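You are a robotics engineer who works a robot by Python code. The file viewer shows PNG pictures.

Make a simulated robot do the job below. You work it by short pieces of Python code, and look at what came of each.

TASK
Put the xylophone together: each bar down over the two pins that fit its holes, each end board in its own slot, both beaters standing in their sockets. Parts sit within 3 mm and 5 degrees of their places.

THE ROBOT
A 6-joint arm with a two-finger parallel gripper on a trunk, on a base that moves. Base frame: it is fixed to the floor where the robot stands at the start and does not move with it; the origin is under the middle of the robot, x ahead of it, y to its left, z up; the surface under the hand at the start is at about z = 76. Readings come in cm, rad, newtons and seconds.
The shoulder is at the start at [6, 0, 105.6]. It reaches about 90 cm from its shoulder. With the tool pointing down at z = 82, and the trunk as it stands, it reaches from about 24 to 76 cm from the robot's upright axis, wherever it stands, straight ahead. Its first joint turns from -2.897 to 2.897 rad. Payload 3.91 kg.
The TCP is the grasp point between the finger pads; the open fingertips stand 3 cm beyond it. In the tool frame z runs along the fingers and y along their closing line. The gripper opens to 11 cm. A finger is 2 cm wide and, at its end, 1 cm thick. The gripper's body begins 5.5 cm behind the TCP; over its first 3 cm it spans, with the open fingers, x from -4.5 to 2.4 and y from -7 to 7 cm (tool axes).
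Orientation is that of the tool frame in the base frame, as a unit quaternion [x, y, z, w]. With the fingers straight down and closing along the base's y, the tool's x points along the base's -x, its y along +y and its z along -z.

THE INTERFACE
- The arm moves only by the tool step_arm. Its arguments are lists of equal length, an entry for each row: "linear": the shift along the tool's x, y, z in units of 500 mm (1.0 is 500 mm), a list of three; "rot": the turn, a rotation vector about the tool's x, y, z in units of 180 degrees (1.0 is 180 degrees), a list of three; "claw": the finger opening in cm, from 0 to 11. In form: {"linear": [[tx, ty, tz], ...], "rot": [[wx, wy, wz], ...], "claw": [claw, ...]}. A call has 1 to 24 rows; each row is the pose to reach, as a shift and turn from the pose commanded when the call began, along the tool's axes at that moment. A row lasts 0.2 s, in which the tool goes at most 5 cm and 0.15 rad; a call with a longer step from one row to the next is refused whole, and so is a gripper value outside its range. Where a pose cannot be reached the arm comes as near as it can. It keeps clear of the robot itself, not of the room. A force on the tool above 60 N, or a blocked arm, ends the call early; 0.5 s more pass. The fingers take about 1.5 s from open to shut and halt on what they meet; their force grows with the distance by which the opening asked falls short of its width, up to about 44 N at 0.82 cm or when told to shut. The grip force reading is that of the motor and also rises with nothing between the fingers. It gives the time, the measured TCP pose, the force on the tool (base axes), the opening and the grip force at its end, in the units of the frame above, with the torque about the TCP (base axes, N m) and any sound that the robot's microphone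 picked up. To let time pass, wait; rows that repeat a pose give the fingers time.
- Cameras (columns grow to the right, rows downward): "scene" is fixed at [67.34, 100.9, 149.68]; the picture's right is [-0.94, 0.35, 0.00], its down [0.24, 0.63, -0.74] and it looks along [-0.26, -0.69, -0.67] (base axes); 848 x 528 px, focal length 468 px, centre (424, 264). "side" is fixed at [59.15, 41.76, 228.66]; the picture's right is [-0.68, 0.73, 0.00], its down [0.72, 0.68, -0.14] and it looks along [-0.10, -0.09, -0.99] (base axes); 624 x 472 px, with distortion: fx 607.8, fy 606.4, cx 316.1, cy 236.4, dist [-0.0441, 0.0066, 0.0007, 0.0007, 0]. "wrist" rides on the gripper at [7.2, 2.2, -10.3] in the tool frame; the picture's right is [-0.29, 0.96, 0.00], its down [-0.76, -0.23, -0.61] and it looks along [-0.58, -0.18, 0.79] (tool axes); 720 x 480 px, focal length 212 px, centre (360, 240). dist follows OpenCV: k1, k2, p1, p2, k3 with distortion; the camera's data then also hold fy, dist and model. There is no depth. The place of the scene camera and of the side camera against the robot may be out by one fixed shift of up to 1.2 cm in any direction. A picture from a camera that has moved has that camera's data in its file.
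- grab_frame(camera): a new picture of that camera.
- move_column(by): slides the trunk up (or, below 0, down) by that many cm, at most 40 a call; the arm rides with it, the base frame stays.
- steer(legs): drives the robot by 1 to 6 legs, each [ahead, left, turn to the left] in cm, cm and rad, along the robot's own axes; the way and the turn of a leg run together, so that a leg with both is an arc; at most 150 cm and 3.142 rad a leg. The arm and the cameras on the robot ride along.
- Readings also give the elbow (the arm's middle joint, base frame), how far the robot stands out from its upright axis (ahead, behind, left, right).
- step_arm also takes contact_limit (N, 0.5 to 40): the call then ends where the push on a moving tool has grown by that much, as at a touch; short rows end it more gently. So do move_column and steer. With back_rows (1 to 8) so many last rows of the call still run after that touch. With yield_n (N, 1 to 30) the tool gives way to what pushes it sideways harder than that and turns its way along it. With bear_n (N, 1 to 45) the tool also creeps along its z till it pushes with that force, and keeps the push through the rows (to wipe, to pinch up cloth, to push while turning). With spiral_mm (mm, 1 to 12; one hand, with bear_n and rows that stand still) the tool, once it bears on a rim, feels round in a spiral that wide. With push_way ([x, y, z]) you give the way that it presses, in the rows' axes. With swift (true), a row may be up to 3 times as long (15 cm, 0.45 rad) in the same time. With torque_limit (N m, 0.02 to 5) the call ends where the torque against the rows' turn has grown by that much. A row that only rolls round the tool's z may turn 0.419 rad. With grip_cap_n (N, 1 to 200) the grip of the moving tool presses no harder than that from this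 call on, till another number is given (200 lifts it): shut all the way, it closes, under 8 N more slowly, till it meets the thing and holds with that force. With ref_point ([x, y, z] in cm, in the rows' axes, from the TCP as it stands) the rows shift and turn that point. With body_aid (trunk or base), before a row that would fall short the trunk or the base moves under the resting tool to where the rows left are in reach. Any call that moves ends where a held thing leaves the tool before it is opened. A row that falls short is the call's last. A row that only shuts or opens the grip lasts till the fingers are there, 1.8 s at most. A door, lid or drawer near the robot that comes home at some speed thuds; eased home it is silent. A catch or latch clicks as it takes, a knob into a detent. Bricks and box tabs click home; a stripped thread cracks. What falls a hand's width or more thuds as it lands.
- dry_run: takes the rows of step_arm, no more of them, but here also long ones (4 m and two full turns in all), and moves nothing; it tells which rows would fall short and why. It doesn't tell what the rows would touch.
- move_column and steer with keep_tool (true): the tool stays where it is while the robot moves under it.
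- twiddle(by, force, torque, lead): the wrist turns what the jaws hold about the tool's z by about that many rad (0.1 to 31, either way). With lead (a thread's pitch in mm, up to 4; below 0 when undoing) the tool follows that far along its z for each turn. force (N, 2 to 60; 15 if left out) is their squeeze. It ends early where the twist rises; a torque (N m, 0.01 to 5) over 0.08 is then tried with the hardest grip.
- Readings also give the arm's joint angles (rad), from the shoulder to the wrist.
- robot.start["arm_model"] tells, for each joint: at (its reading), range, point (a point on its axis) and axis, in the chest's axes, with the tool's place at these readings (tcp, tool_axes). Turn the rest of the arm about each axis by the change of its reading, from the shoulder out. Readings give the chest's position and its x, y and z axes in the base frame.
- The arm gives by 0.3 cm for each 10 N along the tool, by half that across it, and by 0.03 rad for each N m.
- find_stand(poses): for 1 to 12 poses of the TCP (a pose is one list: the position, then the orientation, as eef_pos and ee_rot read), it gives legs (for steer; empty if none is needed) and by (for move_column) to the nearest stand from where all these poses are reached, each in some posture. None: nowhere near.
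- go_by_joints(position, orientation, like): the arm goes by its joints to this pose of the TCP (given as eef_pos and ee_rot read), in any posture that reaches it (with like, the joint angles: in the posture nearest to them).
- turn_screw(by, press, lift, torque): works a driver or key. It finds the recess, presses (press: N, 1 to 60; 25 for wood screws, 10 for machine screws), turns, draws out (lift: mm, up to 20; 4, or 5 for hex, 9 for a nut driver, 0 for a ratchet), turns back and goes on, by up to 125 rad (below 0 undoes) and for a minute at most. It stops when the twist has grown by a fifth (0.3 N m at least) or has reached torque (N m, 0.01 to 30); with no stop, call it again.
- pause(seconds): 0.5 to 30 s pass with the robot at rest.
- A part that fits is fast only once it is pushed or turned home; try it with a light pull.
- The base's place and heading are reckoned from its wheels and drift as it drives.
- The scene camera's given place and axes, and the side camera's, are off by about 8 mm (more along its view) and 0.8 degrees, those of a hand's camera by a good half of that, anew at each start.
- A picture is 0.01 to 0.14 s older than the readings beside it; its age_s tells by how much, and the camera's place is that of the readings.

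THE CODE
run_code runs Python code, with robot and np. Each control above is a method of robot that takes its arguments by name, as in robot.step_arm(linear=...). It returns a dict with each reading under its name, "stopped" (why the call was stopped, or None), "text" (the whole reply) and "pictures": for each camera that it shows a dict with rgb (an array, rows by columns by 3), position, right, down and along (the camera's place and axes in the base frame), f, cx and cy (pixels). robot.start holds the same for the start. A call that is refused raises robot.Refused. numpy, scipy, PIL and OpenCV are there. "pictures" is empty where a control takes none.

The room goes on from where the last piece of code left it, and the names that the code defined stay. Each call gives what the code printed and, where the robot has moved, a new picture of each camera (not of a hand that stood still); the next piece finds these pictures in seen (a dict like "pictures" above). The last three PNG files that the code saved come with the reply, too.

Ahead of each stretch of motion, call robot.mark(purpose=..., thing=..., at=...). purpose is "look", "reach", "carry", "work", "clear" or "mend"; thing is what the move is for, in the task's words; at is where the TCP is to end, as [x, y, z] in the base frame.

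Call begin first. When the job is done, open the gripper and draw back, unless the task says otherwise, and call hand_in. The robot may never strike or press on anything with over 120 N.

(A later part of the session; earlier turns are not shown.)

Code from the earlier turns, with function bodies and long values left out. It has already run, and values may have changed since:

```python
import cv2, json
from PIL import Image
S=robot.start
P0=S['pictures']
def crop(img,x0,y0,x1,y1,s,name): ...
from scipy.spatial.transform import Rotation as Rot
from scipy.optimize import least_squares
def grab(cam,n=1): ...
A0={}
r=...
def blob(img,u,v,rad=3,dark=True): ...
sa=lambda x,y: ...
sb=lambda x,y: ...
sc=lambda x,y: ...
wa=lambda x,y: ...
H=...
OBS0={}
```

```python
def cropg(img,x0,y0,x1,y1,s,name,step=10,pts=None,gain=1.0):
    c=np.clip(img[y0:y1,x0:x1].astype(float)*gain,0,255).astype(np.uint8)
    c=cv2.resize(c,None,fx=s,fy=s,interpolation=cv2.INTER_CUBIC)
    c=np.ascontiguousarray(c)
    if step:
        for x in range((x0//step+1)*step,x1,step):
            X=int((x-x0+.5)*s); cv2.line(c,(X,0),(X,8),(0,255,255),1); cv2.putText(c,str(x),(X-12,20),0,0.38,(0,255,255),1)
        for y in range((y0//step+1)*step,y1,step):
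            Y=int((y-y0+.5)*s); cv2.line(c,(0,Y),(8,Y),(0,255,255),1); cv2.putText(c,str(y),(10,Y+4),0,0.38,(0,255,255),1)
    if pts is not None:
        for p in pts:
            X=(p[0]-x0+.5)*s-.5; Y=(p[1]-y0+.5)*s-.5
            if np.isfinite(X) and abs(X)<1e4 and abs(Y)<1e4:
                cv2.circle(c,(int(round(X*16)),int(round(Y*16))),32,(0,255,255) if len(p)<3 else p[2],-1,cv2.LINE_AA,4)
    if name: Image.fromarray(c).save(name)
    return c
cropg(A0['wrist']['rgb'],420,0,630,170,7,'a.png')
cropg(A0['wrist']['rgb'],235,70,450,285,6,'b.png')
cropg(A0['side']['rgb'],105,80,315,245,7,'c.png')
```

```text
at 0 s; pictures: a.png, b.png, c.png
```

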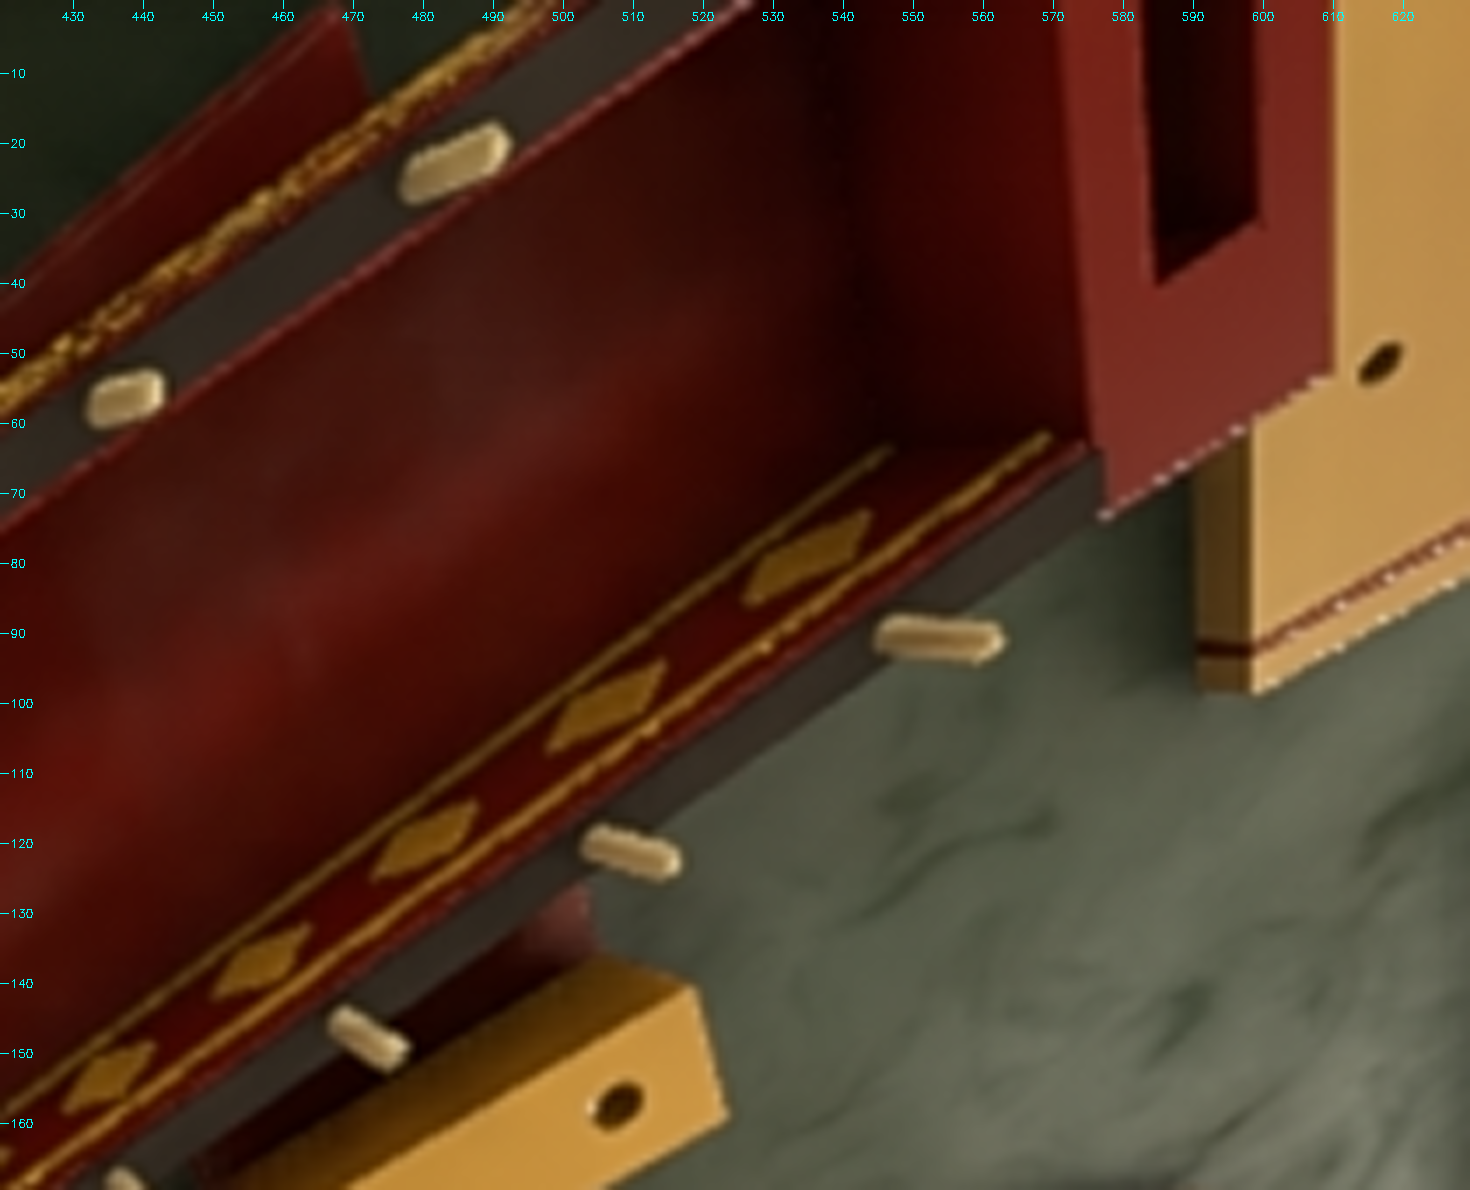

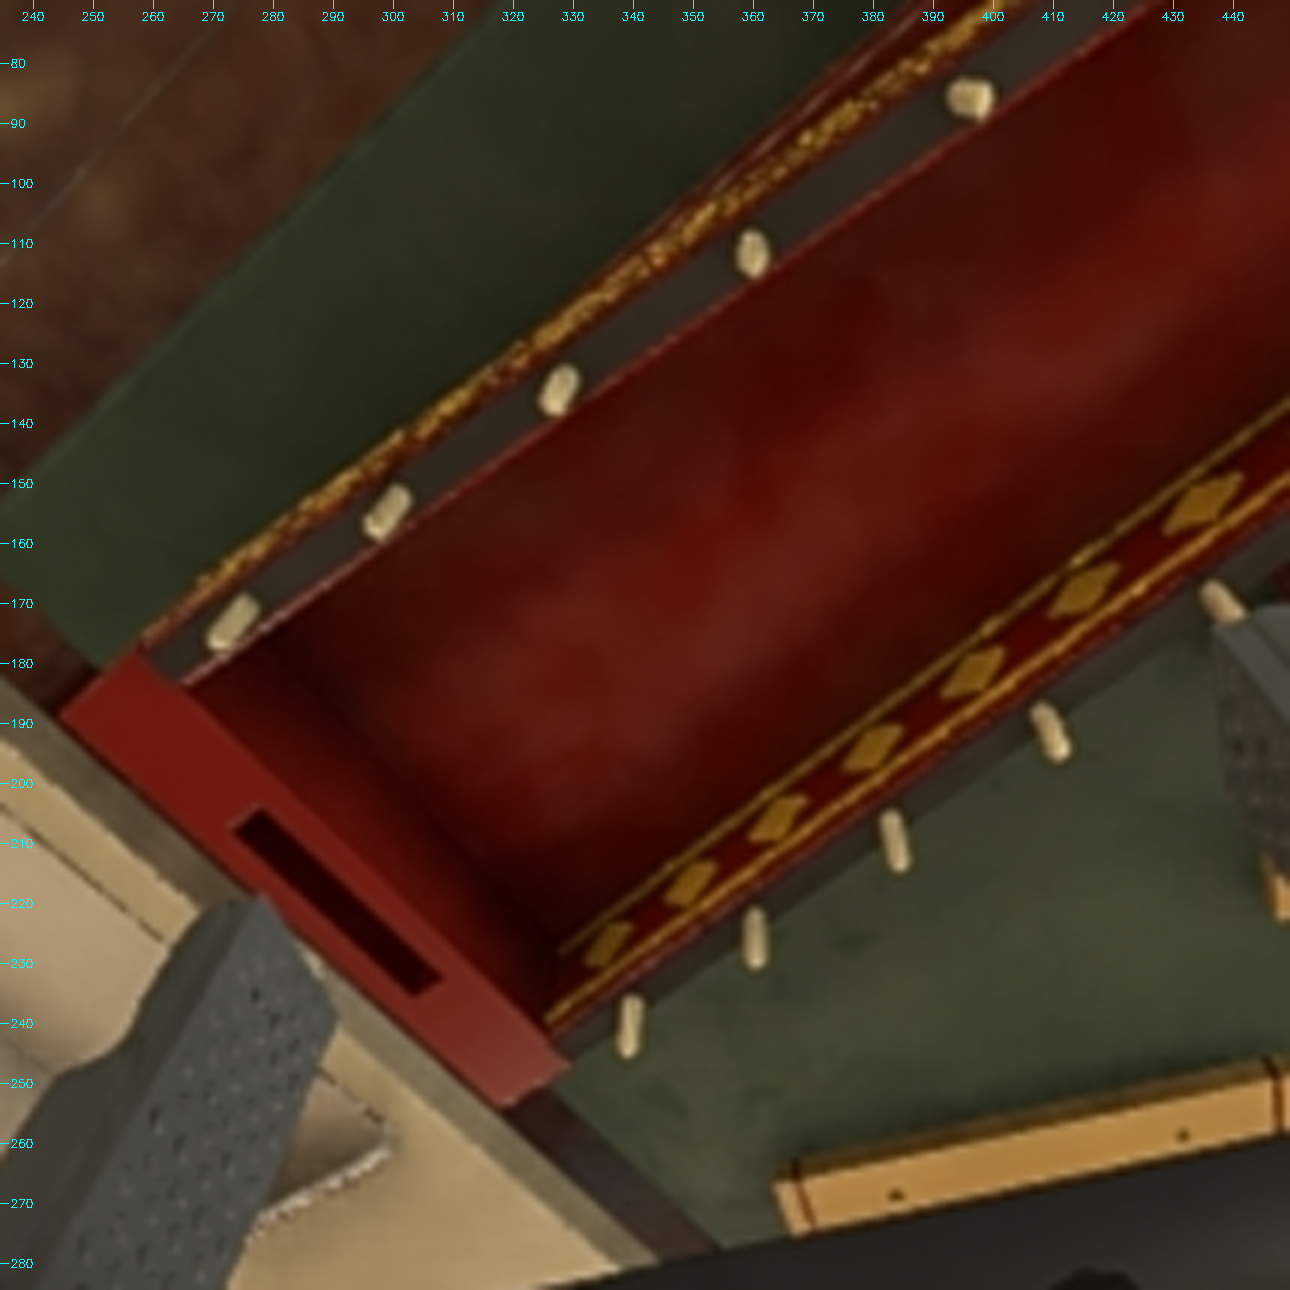

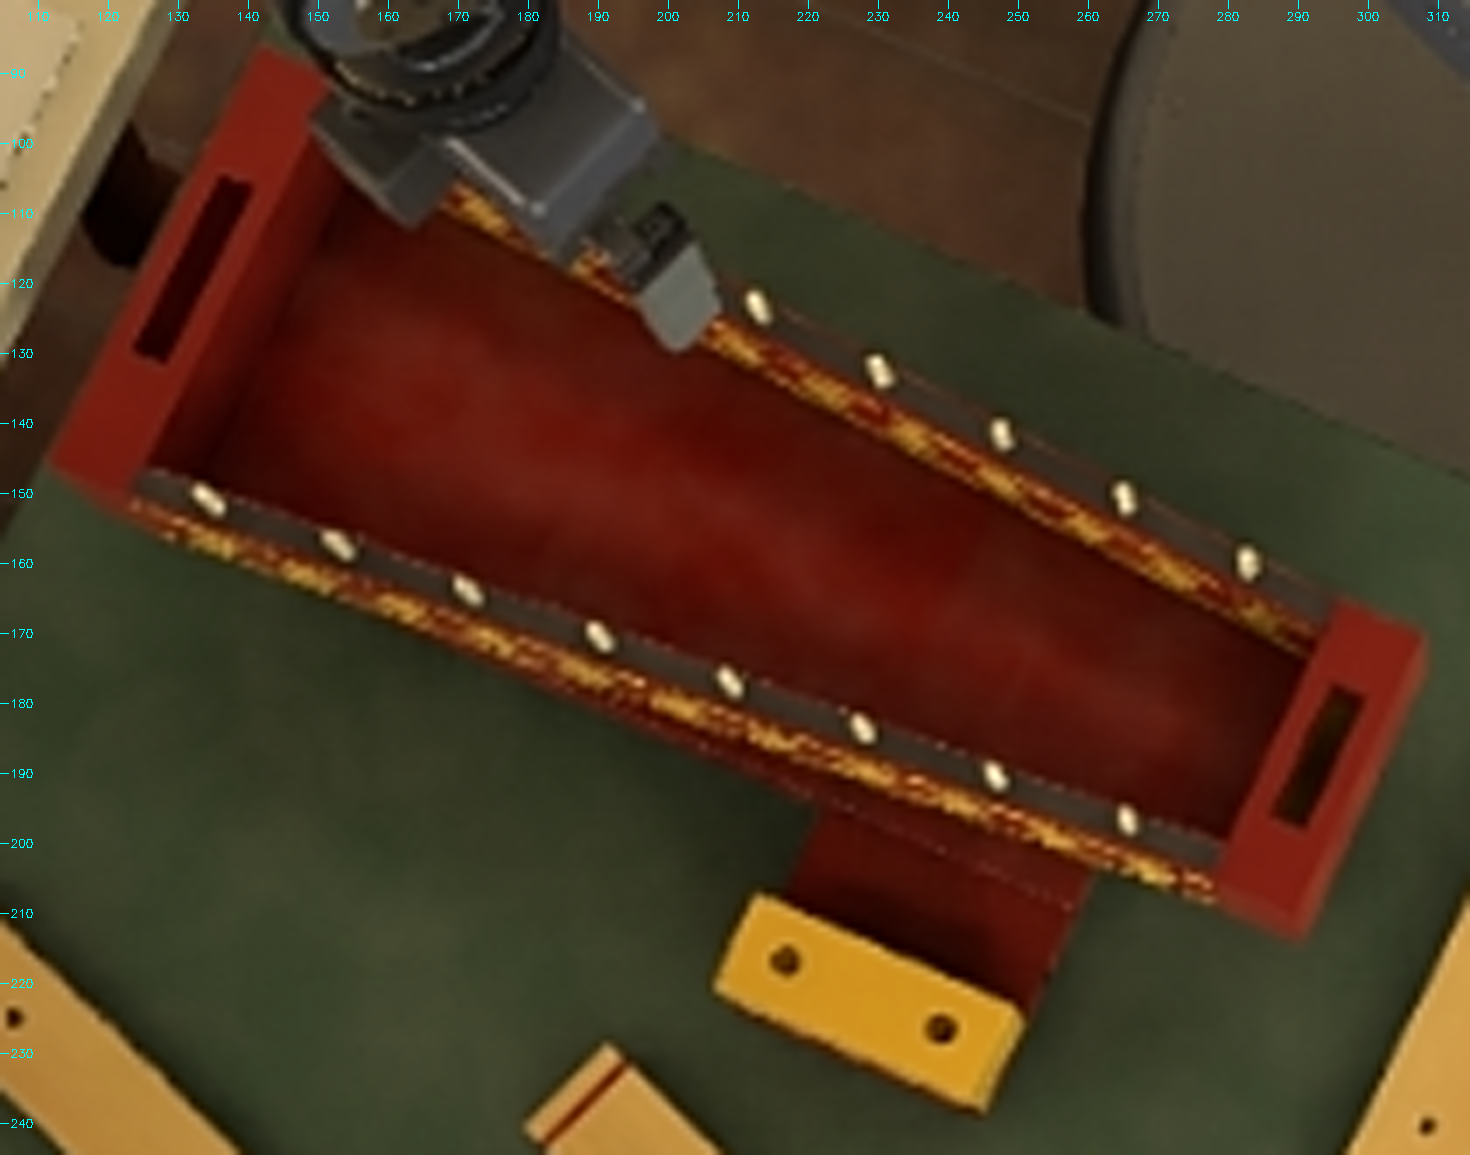

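```python
def pinc(img,u,v,rad=9):
    # centroid of cream blob near (u,v)
    ui,vi=int(round(u)),int(round(v)); s=4
    x0,y0=max(ui-rad,0),max(vi-rad,0)
    w=img[y0:vi+rad+1,x0:ui+rad+1].astype(np.float32)
    w=cv2.resize(w,None,fx=s,fy=s,interpolation=cv2.INTER_LINEAR)
    g=w[...,1]
    cy,cx=int((v-y0+.5)*s),int((u-x0+.5)*s)
    pk=np.percentile(g[cy-4:cy+5,cx-4:cx+5],70); bg=np.median(g)
    m=(g>(0.55*bg+0.45*pk)).astype(np.uint8)
    n,lab=cv2.connectedComponents(m)
    l=lab[cy,cx]
    if l==0: return None
    ys,xs=np.nonzero(lab==l)
    return ((xs.mean()+.5)/s-.5+x0,(ys.mean()+.5)/s-.5+y0)
OBS0['A0']['wrist']=blob(A0['wrist']['f32'],383.9,268.6,2)
OBS0['A1']['wrist']=blob(A0['wrist']['f32'],431.8,258.6,2)
s7=lambda x,y:((x+.5)/7-.5+105,(y+.5)/7-.5+80)
c8=lambda x,y:((x+.5)/8-.5+275,(y+.5)/8-.5+115)
w7=lambda x,y:((x+.5)/7-.5+420,(y+.5)/7-.5)
w6=lambda x,y:((x+.5)/6-.5+235,(y+.5)/6-.5+70)
pn={'side':[None,None,None,s7(757,306),s7(879,371),s7(1002,434),s7(1125,497),s7(1247,562)],
 'scene':[c8(588,152),c8(654,205),c8(723,262),c8(795,322),c8(870,386),c8(950,452),c8(1032,522),c8(1120,596)],
 'wrist':[w6(232,623),w6(387,512),w6(559,390),w6(753,253),w6(970,98),w7(126,398),w7(455,162),None]}
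pf={'side':[s7(208,499),s7(338,545),s7(468,590),s7(599,636),s7(730,682),s7(862,728),s7(995,774),s7(1127,819)],
 'scene':[c8(210,285),c8(290,337),c8(372,393),c8(459,450),c8(550,513),c8(646,577),c8(745,643),c8(849,714)],
 'wrist':[w6(630,1025),w6(756,937),w6(895,840),w6(1051,731),None,w7(368,1038),w7(631,851),w7(940,638)]}
for nm,D in (('n',pn),('f',pf)):
    for i in range(8):
        OBS0[f'{nm}{i}']={}
        for c in D:
            if D[c][i] is None: continue
            p=pinc(A0[c]['f32'],*D[c][i],rad=12 if c=='wrist' else 7)
            if p is None or np.hypot(p[0]-D[c][i][0],p[1]-D[c][i][1])>0.8: print('bad',nm,i,c,p,D[c][i]); p=D[c][i]
            OBS0[f'{nm}{i}'][c]=p
# slot corners: L = large end (y<0), M = small end ; n/f near/far ; o/i outer/inner
OBS0['Lno']={'side':s7(222,174),'wrist':w6(232,827),'scene':c8(415,168)}
OBS0['Lni']={'side':s7(253,183),'wrist':w6(259,807),'scene':c8(435,181)}
OBS0['Lfo']={'side':s7(133,353),'wrist':w6(417,998),'scene':c8(243,226)}
OBS0['Lfi']={'side':s7(164,365),'wrist':w6(445,979),'scene':c8(260,239)}
OBS0['Mni']={'side':s7(1334,684),'scene':c8(1146,728)}
OBS0['Mno']={'side':s7(1366,695),'scene':c8(1170,747)}
OBS0['Mfi']={'side':s7(1272,818),'wrist':w7(1156,288),'scene':c8(1008,792)}
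OBS0['Mfo']={'side':s7(1304,831),'wrist':w7(1262,218),'scene':c8(1031,813)}
OBS0['Y1']={'side':s7(1024,1015),'wrist':w7(697,987),'scene':c8(637,932)}
OBS0['Y2']={'side':s7(984,1113),'wrist':w7(729,1117),'scene':c8(533,981)}
OBS0['Y3']={'side':s7(757,891),'scene':c8(461,773)}
OBS0['Y4']={'side':s7(713,988),'scene':c8(355,822)}

class Cam:
    def __init__(s,p,d=None):
        s.R=np.stack([p['right'],p['down'],p['along']],1); u,_,vt=np.linalg.svd(s.R); s.R=u@vt
        s.t=np.array(p['position'],float); s.f=p['f']; s.fy=p.get('fy',p['f']); s.cx=p['cx']; s.cy=p['cy']; s.dist=p.get('dist',None)
        s.off=PIXOFF
        if d is not None:
            s.t=s.t+s.R@d[:3]; s.R=s.R@Rot.from_rotvec(d[3:6]).as_matrix()
    def proj(s,X):
        X=np.asarray(X,float); q=(X-s.t)@s.R
        x=q[...,0]/q[...,2]; y=q[...,1]/q[...,2]
        if s.dist is not None:
            k1,k2,p1,p2,k3=s.dist; r2=x*x+y*y; a=1+k1*r2+k2*r2*r2+k3*r2**3
            x,y=x*a+2*p1*x*y+p2*(r2+2*x*x),y*a+p1*(r2+2*y*y)+2*p2*x*y
        return np.stack([s.f*x+s.cx+s.off,s.fy*y+s.cy+s.off],-1)
    def ray(s,uv):
        x0=(uv[0]-s.off-s.cx)/s.f; y0=(uv[1]-s.off-s.cy)/s.fy; x,y=x0,y0
        if s.dist is not None:
            k1,k2,p1,p2,k3=s.dist
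            for i in range(10):
                r2=x*x+y*y; a=1+k1*r2+k2*r2*r2+k3*r2**3
                x,y=(x0-2*p1*x*y-p2*(r2+2*x*x))/a,(y0-p1*(r2+2*y*y)-2*p2*x*y)/a
        d=s.R@np.array([x,y,1.]); return d/np.linalg.norm(d)
    def onz(s,uv,z):
        d=s.ray(uv); return s.t+d*(z-s.t[2])/d[2]
PIXOFF=-0.5
def tri(cs,uvs):
    M=np.zeros((3,3)); b=np.zeros(3)
    for c,uv in zip(cs,uvs):
        d=c.ray(uv); Pm=np.eye(3)-np.outer(d,d); M+=Pm; b+=Pm@c.t
    return np.linalg.solve(M,b)
names=list(OBS0); cn=['side','scene','wrist']
C={c:Cam(A0[c]) for c in cn}
X0=np.array([tri([C[c] for c in OBS0[k]],list(OBS0[k].values())) for k in names])
def res(x,verbose=False):
    D=x[:18].reshape(3,6); zb=x[18]; zp=x[19]; zs=x[20]; X=x[21:].reshape(-1,3)
    CC={c:Cam(A0[c],D[i]) for i,c in enumerate(cn)}
    r=[]
    for k,Xk in zip(names,X):
        sg=0.5 if k[0] in 'LMY' else 0.25
        for c,uv in OBS0[k].items():
            e=CC[c].proj(Xk)-uv; r+=list(e/sg)
            if verbose and np.abs(e).max()>0.5: print(k,c,e.round(2))
        if k[0] in 'ABCDEFGH': r.append((Xk[2]-zb)/0.03)
        if k[0] in 'nf': r.append((Xk[2]-zp)/0.03)
        if k[0] in 'LM': r.append((Xk[2]-zs)/0.03)
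    for i,(sp,sr) in enumerate([(1.0,.012),(1.0,.012),(.3,.006)]):
        r+=list(D[i,:3]/sp)+list(D[i,3:]/sr)
    return np.array(r)
sol=least_squares(res,np.concatenate([np.zeros(18),[78,88,87],X0.ravel()]))
res(sol.x,True); print(sol.cost, sol.x[:18].reshape(3,6).round(4), sol.x[18:21])
X=dict(zip(names,sol.x[21:].reshape(-1,3)))
for k in names: print(k,X[k].round(2))
for b in 'ABCDEFGH':
    d=X[b+'1']-X[b+'0']; print(b,np.linalg.norm(d).round(2),((X[b+'1']+X[b+'0'])/2).round(2),np.degrees(np.arctan2(d[1],d[0])).round(1))
for i in range(8):
    d=X[f'f{i}']-X[f'n{i}']; print(i,np.linalg.norm(d).round(2),((X[f'f{i}']+X[f'n{i}'])/2).round(2),np.degrees(np.arctan2(d[1],d[0])).round(1))
```

```text
bad f 6 wrist (np.float64(510.51423487544486), np.float64(121.38523131672598)) (509.7142857142857, 121.14285714285714)
bad f 7 wrist (np.float64(554.8368380062306), np.float64(90.77344236760125)) (553.8571428571429, 90.71428571428571)
Lno scene [ 0.54 -0.13]
Mfi scene [-0.53  0.08]
Y1 side [-1.18 -0.75]
Y1 scene [-0.26  0.7 ]
Y2 side [-1.3  -1.38]
Y2 wrist [ 0.69 -0.18]
Y2 scene [-0.26  1.12]
30.76613182464977 [[-4.183e-01 -4.916e-01 -4.261e-01 -5.500e-03  4.100e-03  2.400e-03]
 [-2.482e-01 -2.393e-01  1.152e-01 -5.300e-03 -6.300e-03 -1.240e-02]
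 [ 7.590e-02 -5.920e-02  2.140e-02  2.100e-03  3.000e-04  1.800e-03]] [77.11485585 86.34007311 84.8267762 ]
A0 [ 77.86 -13.14  77.11]
A1 [77.93 -0.93 77.12]
B0 [66.12  9.49 77.12]
B1 [66.51 24.52 77.11]
C0 [77.6  16.94 77.11]
C1 [73.27 29.81 77.1 ]
D0 [58.38 39.01 77.12]
D1 [67.75 42.39 77.12]
E0 [33.62 23.27 77.11]
E1 [45.87 27.2  77.12]
F0 [27.29 28.88 77.11]
F1 [37.52 32.1  77.12]
G0 [46.18 40.58 77.12]
G1 [40.34 53.67 77.11]
H0 [51.15 46.52 77.11]
H1 [47.17 57.23 77.11]
S0 [57.31  6.83 80.36]
S1 [55.34 12.57 80.38]
n0 [ 45.14 -22.8   86.34]
n1 [ 43.89 -18.07  86.34]
n2 [ 42.65 -13.38  86.34]
n3 [41.44 -8.67 86.34]
n4 [40.21 -3.92 86.34]
n5 [38.96  0.77 86.34]
n6 [37.73  5.48 86.33]
n7 [36.53 10.19 86.33]
f0 [ 59.34 -17.87  86.34]
f1 [ 57.44 -13.42  86.35]
f2 [55.52 -8.93 86.34]
f3 [53.61 -4.45 86.36]
f4 [ 5.169e+01 -3.000e-02  8.635e+01]
f5 [49.76  4.47 86.34]
f6 [47.84  8.91 86.33]
f7 [45.94 13.4  86.34]
Lno [ 50.62 -26.6   84.82]
Lni [ 50.21 -25.53  84.82]
Lfo [ 57.41 -24.25  84.83]
Lfi [ 57.   -23.12  84.83]
Mni [37.39 15.01 84.83]
Mno [36.98 16.09 84.83]
Mfi [42.32 16.62 84.82]
Mfo [41.89 17.88 84.83]
Y1 [53.02 14.01 80.38]
Y2 [56.42 15.25 80.29]
Y3 [56.17  4.32 80.44]
Y4 [59.73  5.59 80.35]
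A 12.21 [77.89 -7.03 77.12] 89.6
B 15.04 [66.31 17.   77.11] 88.5
C 13.58 [75.44 23.38 77.11] 108.6
D 9.95 [63.07 40.7  77.12] 19.9
E 12.86 [39.74 25.24 77.12] 17.8
F 10.73 [32.41 30.49 77.12] 17.5
G 14.33 [43.26 47.13 77.12] 114.0
H 11.42 [49.16 51.88 77.11] 110.4
0 15.03 [ 52.24 -20.34  86.34] 19.1
1 14.32 [ 50.66 -15.74  86.35] 18.9
2 13.62 [ 49.08 -11.16  86.34] 19.1
3 12.89 [47.53 -6.56 86.35] 19.1
4 12.13 [45.95 -1.98 86.34] 18.7
5 11.42 [44.36  2.62 86.34] 18.9
6 10.67 [42.79  7.19 86.33] 18.7
7 9.95 [41.24 11.79 86.33] 18.8
at 0 s; pictures: none, as the robot has not moved
```

```python
D0=sol.x[:18].reshape(3,6)
CC={c:Cam(A0[c],D0[i]) for i,c in enumerate(cn)}
cropg(A0['side']['rgb'],320,320,445,420,10,'a.png')
cropg(A0['scene']['rgb'],340,345,480,500,8,'b.png')
cropg(A0['side']['rgb'],380,200,495,295,11,'c.png',gain=1.5)
for uv in [(200,97),(400,183),(607,275),(53,265),(530,472)]:
    print(uv,CC['side'].onz(uv,75.7).round(1))
print('table corner',tri([CC['side'],CC['scene']],[(607,275),(787,462)]).round(2), tri([CC['side'],CC['scene']],[(53,266),(173,210)]).round(2))
print('rack corners',tri([CC['side'],CC['scene']],[sb(471,369),sc(805,610)]).round(2),tri([CC['side'],CC['scene']],[sb(790,512),sc(1056,823)]).round(2),tri([CC['side'],CC['scene']],[sb(858,335),sc(1172,724)]).round(2))
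```

```text
(200, 97) [ 37.2 -19.9  75.7]
(400, 183) [18.7 34.2 75.7]
(607, 275) [ 0.5 89.  75.7]
(53, 265) [ 94.7 -16.4  75.7]
(530, 472) [ 50.8 105.8  75.7]
table corner [ 0.42 89.03 75.4 ] [ 94.74 -15.96  76.33]
rack corners [34.34 43.78 76.21] [27.44 64.58 76.48] [15.88 60.44 75.83]
at 0 s; pictures: a.png, b.png, c.png
```

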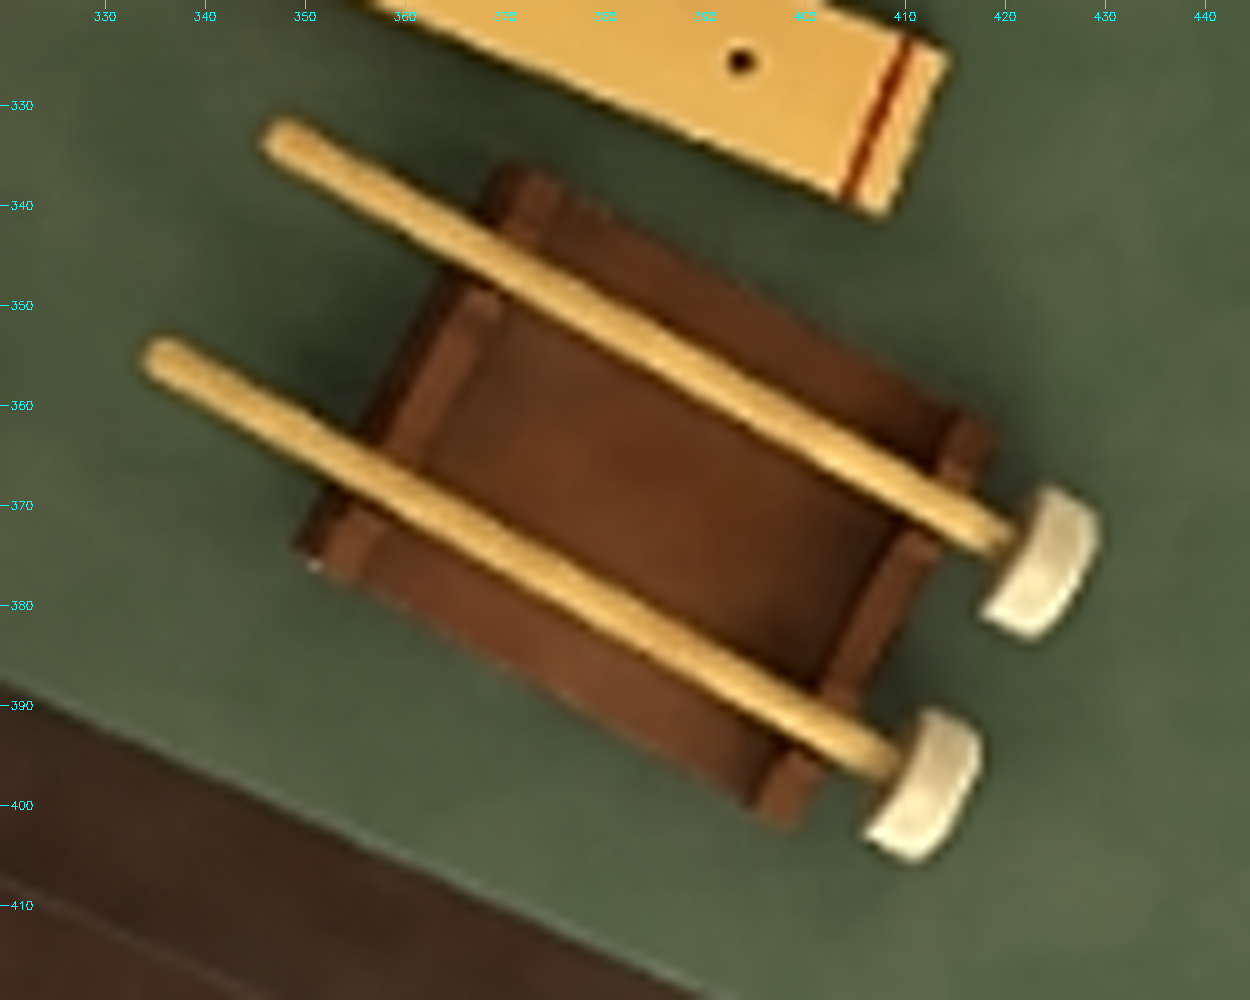

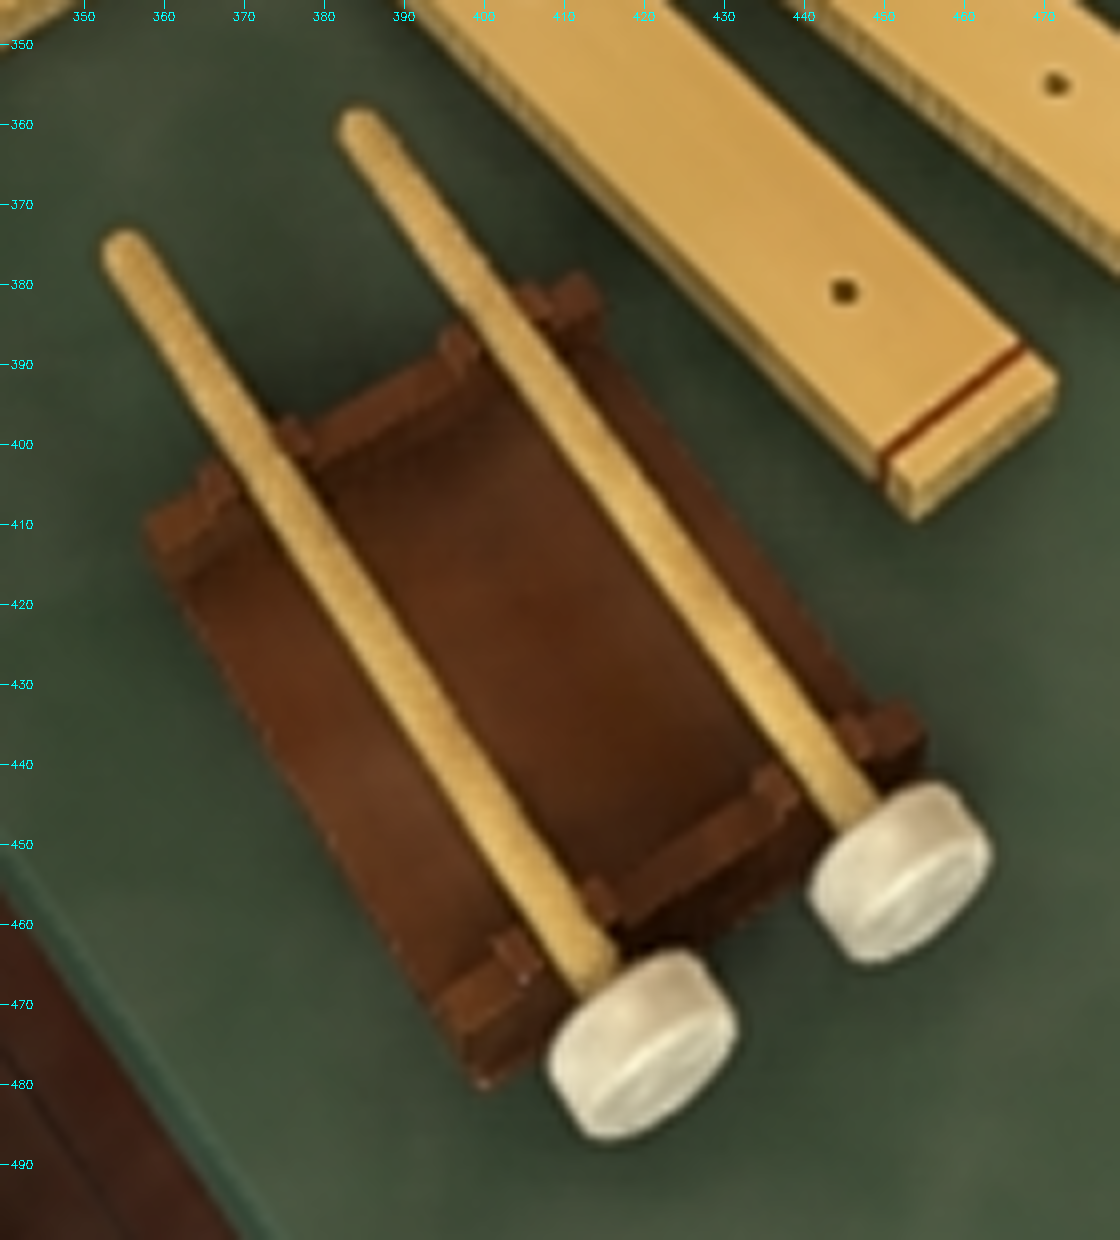

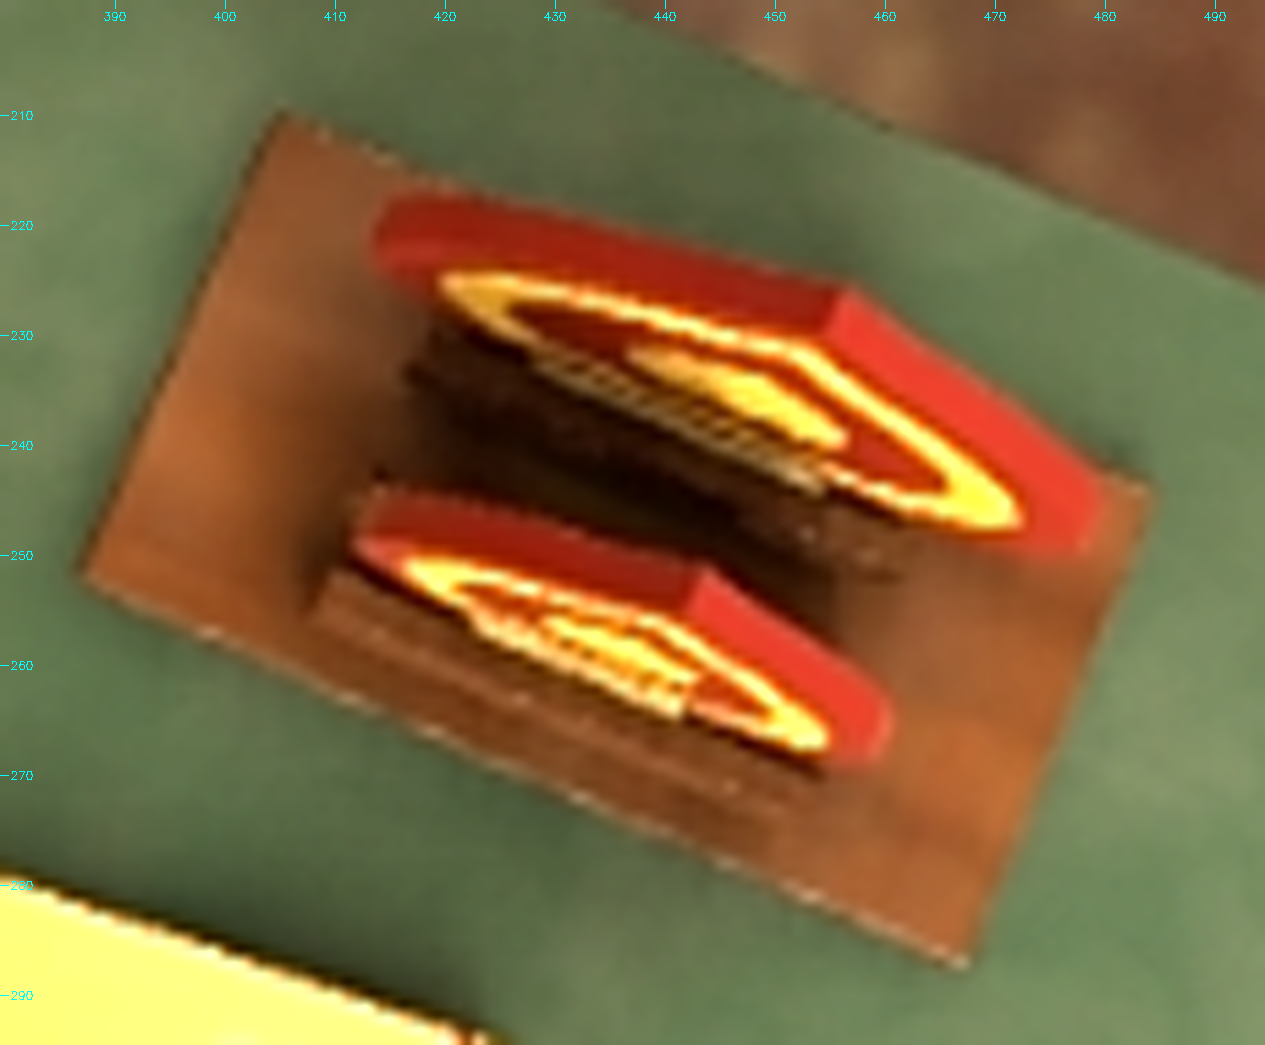

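```python
def cp(x0,y0,s): return lambda x,y:((x+.5)/s-.5+x0,(y+.5)/s-.5+y0)
def t2(a,b):
    Xx=tri([CC['side'],CC['scene']],[a,b]); return Xx.round(2),(CC['side'].proj(Xx)-a).round(2)
a=cp(320,320,10); b=cp(340,345,8)
print('beater1 tip',t2(a(268,134),b(350,116)),'head',t2(a(1043,563),b(900,873)))
print('beater2 tip',t2(a(148,354),b(116,238)),'head',t2(a(924,785),b(643,1045)))
print('H corners top',t2(a(952,55),b(1058,376)),t2(a(887,218),b(912,490)))
a=cp(380,200,11); b=cp(470,250,8)
print('big apex f,b',t2(a(820,335),b(733,120)),t2(a(848,285),b(765,102)))
print('big yellow apex',t2(a(803,343),b(728,172)))
print('small apex f,b',t2(a(683,612),b(528,342)),t2(a(706,562),b(566,315)))
print('small yellow apex',t2(a(668,620),b(530,376)))
print('small tenon ends',t2(a(470,630),b(378,598)),t2(a(680,717),b(540,735)))
print('base corners',t2(a(80,577),b(60,510)),t2(a(968,968),b(735,1080)),t2(a(1155,490),b(1050,818)))
# bar corners
for nm,pts in dict(B=[sa(488,635),sa(440,686),sa(793,937),sa(745,988)],D=[sa(950,882),sa(1014,910),sa(838,1153),sa(902,1180)],E=[sa(1045,414),sa(1106,442),sa(890,741),sa(951,773)]).items():
    q=np.array([CC['side'].onz(p,77.11) for p in pts]); print(nm,np.linalg.norm(q[0]-q[1]).round(2),np.linalg.norm(q[2]-q[3]).round(2),np.linalg.norm(q[0]-q[2]).round(2),q.mean(0).round(2))
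AM=S['arm_model']
JP=np.array(AM['point']); JA=np.array(AM['axis']); J0=np.array(AM['at']); JR=np.array(AM['range'])
ACT=[0,1,3,4,5,6]
def fkc(q):
    R=np.eye(3); t=np.zeros(3); pts=[]
    for i in range(7):
        pts.append(R@JP[i]+t)
        if i==2: continue
        Ri=Rot.from_rotvec(JA[i]/np.linalg.norm(JA[i])*(q[i]-J0[i])).as_matrix()
        t=t+R@(JP[i]-Ri@JP[i]); R=R@Ri
    return R@np.array(AM['tcp'])+t, R@np.array(AM['tool_axes']).T, np.array(pts)
print(fkc(np.array(S['joint angles'])))
print(fkc(np.zeros(7)))
```

```text
beater1 tip (array([56.46, 49.76, 78.34]), array([ 0., -0.])) head (array([51.36, 70.61, 78.4 ]), array([-0.25,  0.15]))
beater2 tip (array([62.36, 51.2 , 78.42]), array([ 0.1 , -0.09])) head (array([57.25, 72.02, 78.4 ]), array([-0.09,  0.06]))
H corners top (array([43.54, 60.94, 77.27]), array([-0.16,  0.09])) (array([47.63, 62.42, 77.26]), array([-0.2 ,  0.12]))
big apex f,b (array([23.  , 51.29, 92.94]), array([ 0.1 , -0.03])) (array([21.88, 50.99, 92.89]), array([-0.24,  0.08]))
big yellow apex (array([22.86, 51.3 , 91.29]), array([ 0.46, -0.16]))
small apex f,b (array([28.64, 53.24, 89.69]), array([-0.27,  0.11])) (array([27.52, 52.9 , 89.83]), array([-0.18,  0.07]))
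small yellow apex (array([28.59, 53.29, 88.6 ]), array([ 0.39, -0.15]))
small tenon ends (array([29.67, 50.99, 78.77]), array([ 0.45, -0.2 ])) (array([27.86, 55.82, 78.43]), array([ 0.39, -0.16]))
base corners (array([34.47, 43.69, 76.07]), array([-0.04,  0.02])) (array([27.39, 64.63, 76.35]), array([-0.11,  0.04])) (array([15.94, 60.65, 75.85]), array([-0.07,  0.02]))
B 4.4 4.32 27.25 [66.26 17.06 77.11]
D 4.35 4.27 18.04 [63.   40.68 77.11]
E 4.3 4.34 23.26 [39.68 25.21 77.11]
(array([ 45.30464206, -10.12189495,   0.39353076]), array([[-9.99999673e-01,  7.79111513e-08,  1.00683367e-03],
       [ 5.42072104e-08,  1.00000002e+00,  9.56423888e-05],
       [-1.00683364e-03,  9.56424985e-05, -9.99999689e-01]]), array([[ 5.95000000e+00, -2.00000000e-02, -1.65400000e+01],
       [ 5.93999866e+00, -2.99996559e-02,  1.99999994e-02],
       [ 9.68011286e+00, -9.88265327e-01,  1.02337884e+01],
       [ 1.56661636e+01, -2.53340775e+00,  3.51398585e+01],
       [ 2.44664662e+01, -4.78536069e+00,  2.86609480e+01],
       [ 4.52863003e+01, -1.01297565e+01,  2.08935259e+01],
       [ 4.52891498e+01, -1.01204861e+01,  1.38935255e+01]]))
(array([ 5.91510790e+00, -4.65912681e-02,  9.05251269e+01]), array([[ 1.00000005e+00,  2.71615665e-04, -4.24202940e-04],
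       [-2.71813087e-04,  9.99999966e-01, -1.82362147e-04],
       [ 4.24153354e-04,  1.82477344e-04,  1.00000009e+00]]), array([[ 5.95000000e+00, -2.00000000e-02, -1.65400000e+01],
       [ 5.94171363e+00, -3.02176283e-02,  2.00008133e-02],
       [ 5.94545260e+00, -2.80422160e-02,  1.09391666e+01],
       [ 2.93047885e+00, -3.41110481e-02,  3.64233283e+01],
       [ 5.93111482e+00, -3.46327387e-02,  4.71699130e+01],
       [ 5.91949987e+00, -4.74402648e-02,  7.00251225e+01],
       [ 5.92273537e+00, -4.14298954e-02,  7.70251263e+01]]))
at 0 s; pictures: none, as the robot has not moved
```

```python
cropg(A0['side']['rgb'],250,0,460,190,6,'a.png',gain=1.6)
cropg(A0['scene']['rgb'],440,40,660,290,5,'b.png',gain=1.8)
c1=cropg(A0['scene']['rgb'],310,0,410,115,8,None,gain=1.8)
c2=cropg(A0['side']['rgb'],120,25,230,140,8,None,gain=1.6)
Image.fromarray(np.hstack([c1,c2])).save('c.png')
```

```text
at 0 s; pictures: a.png, b.png, c.png
```

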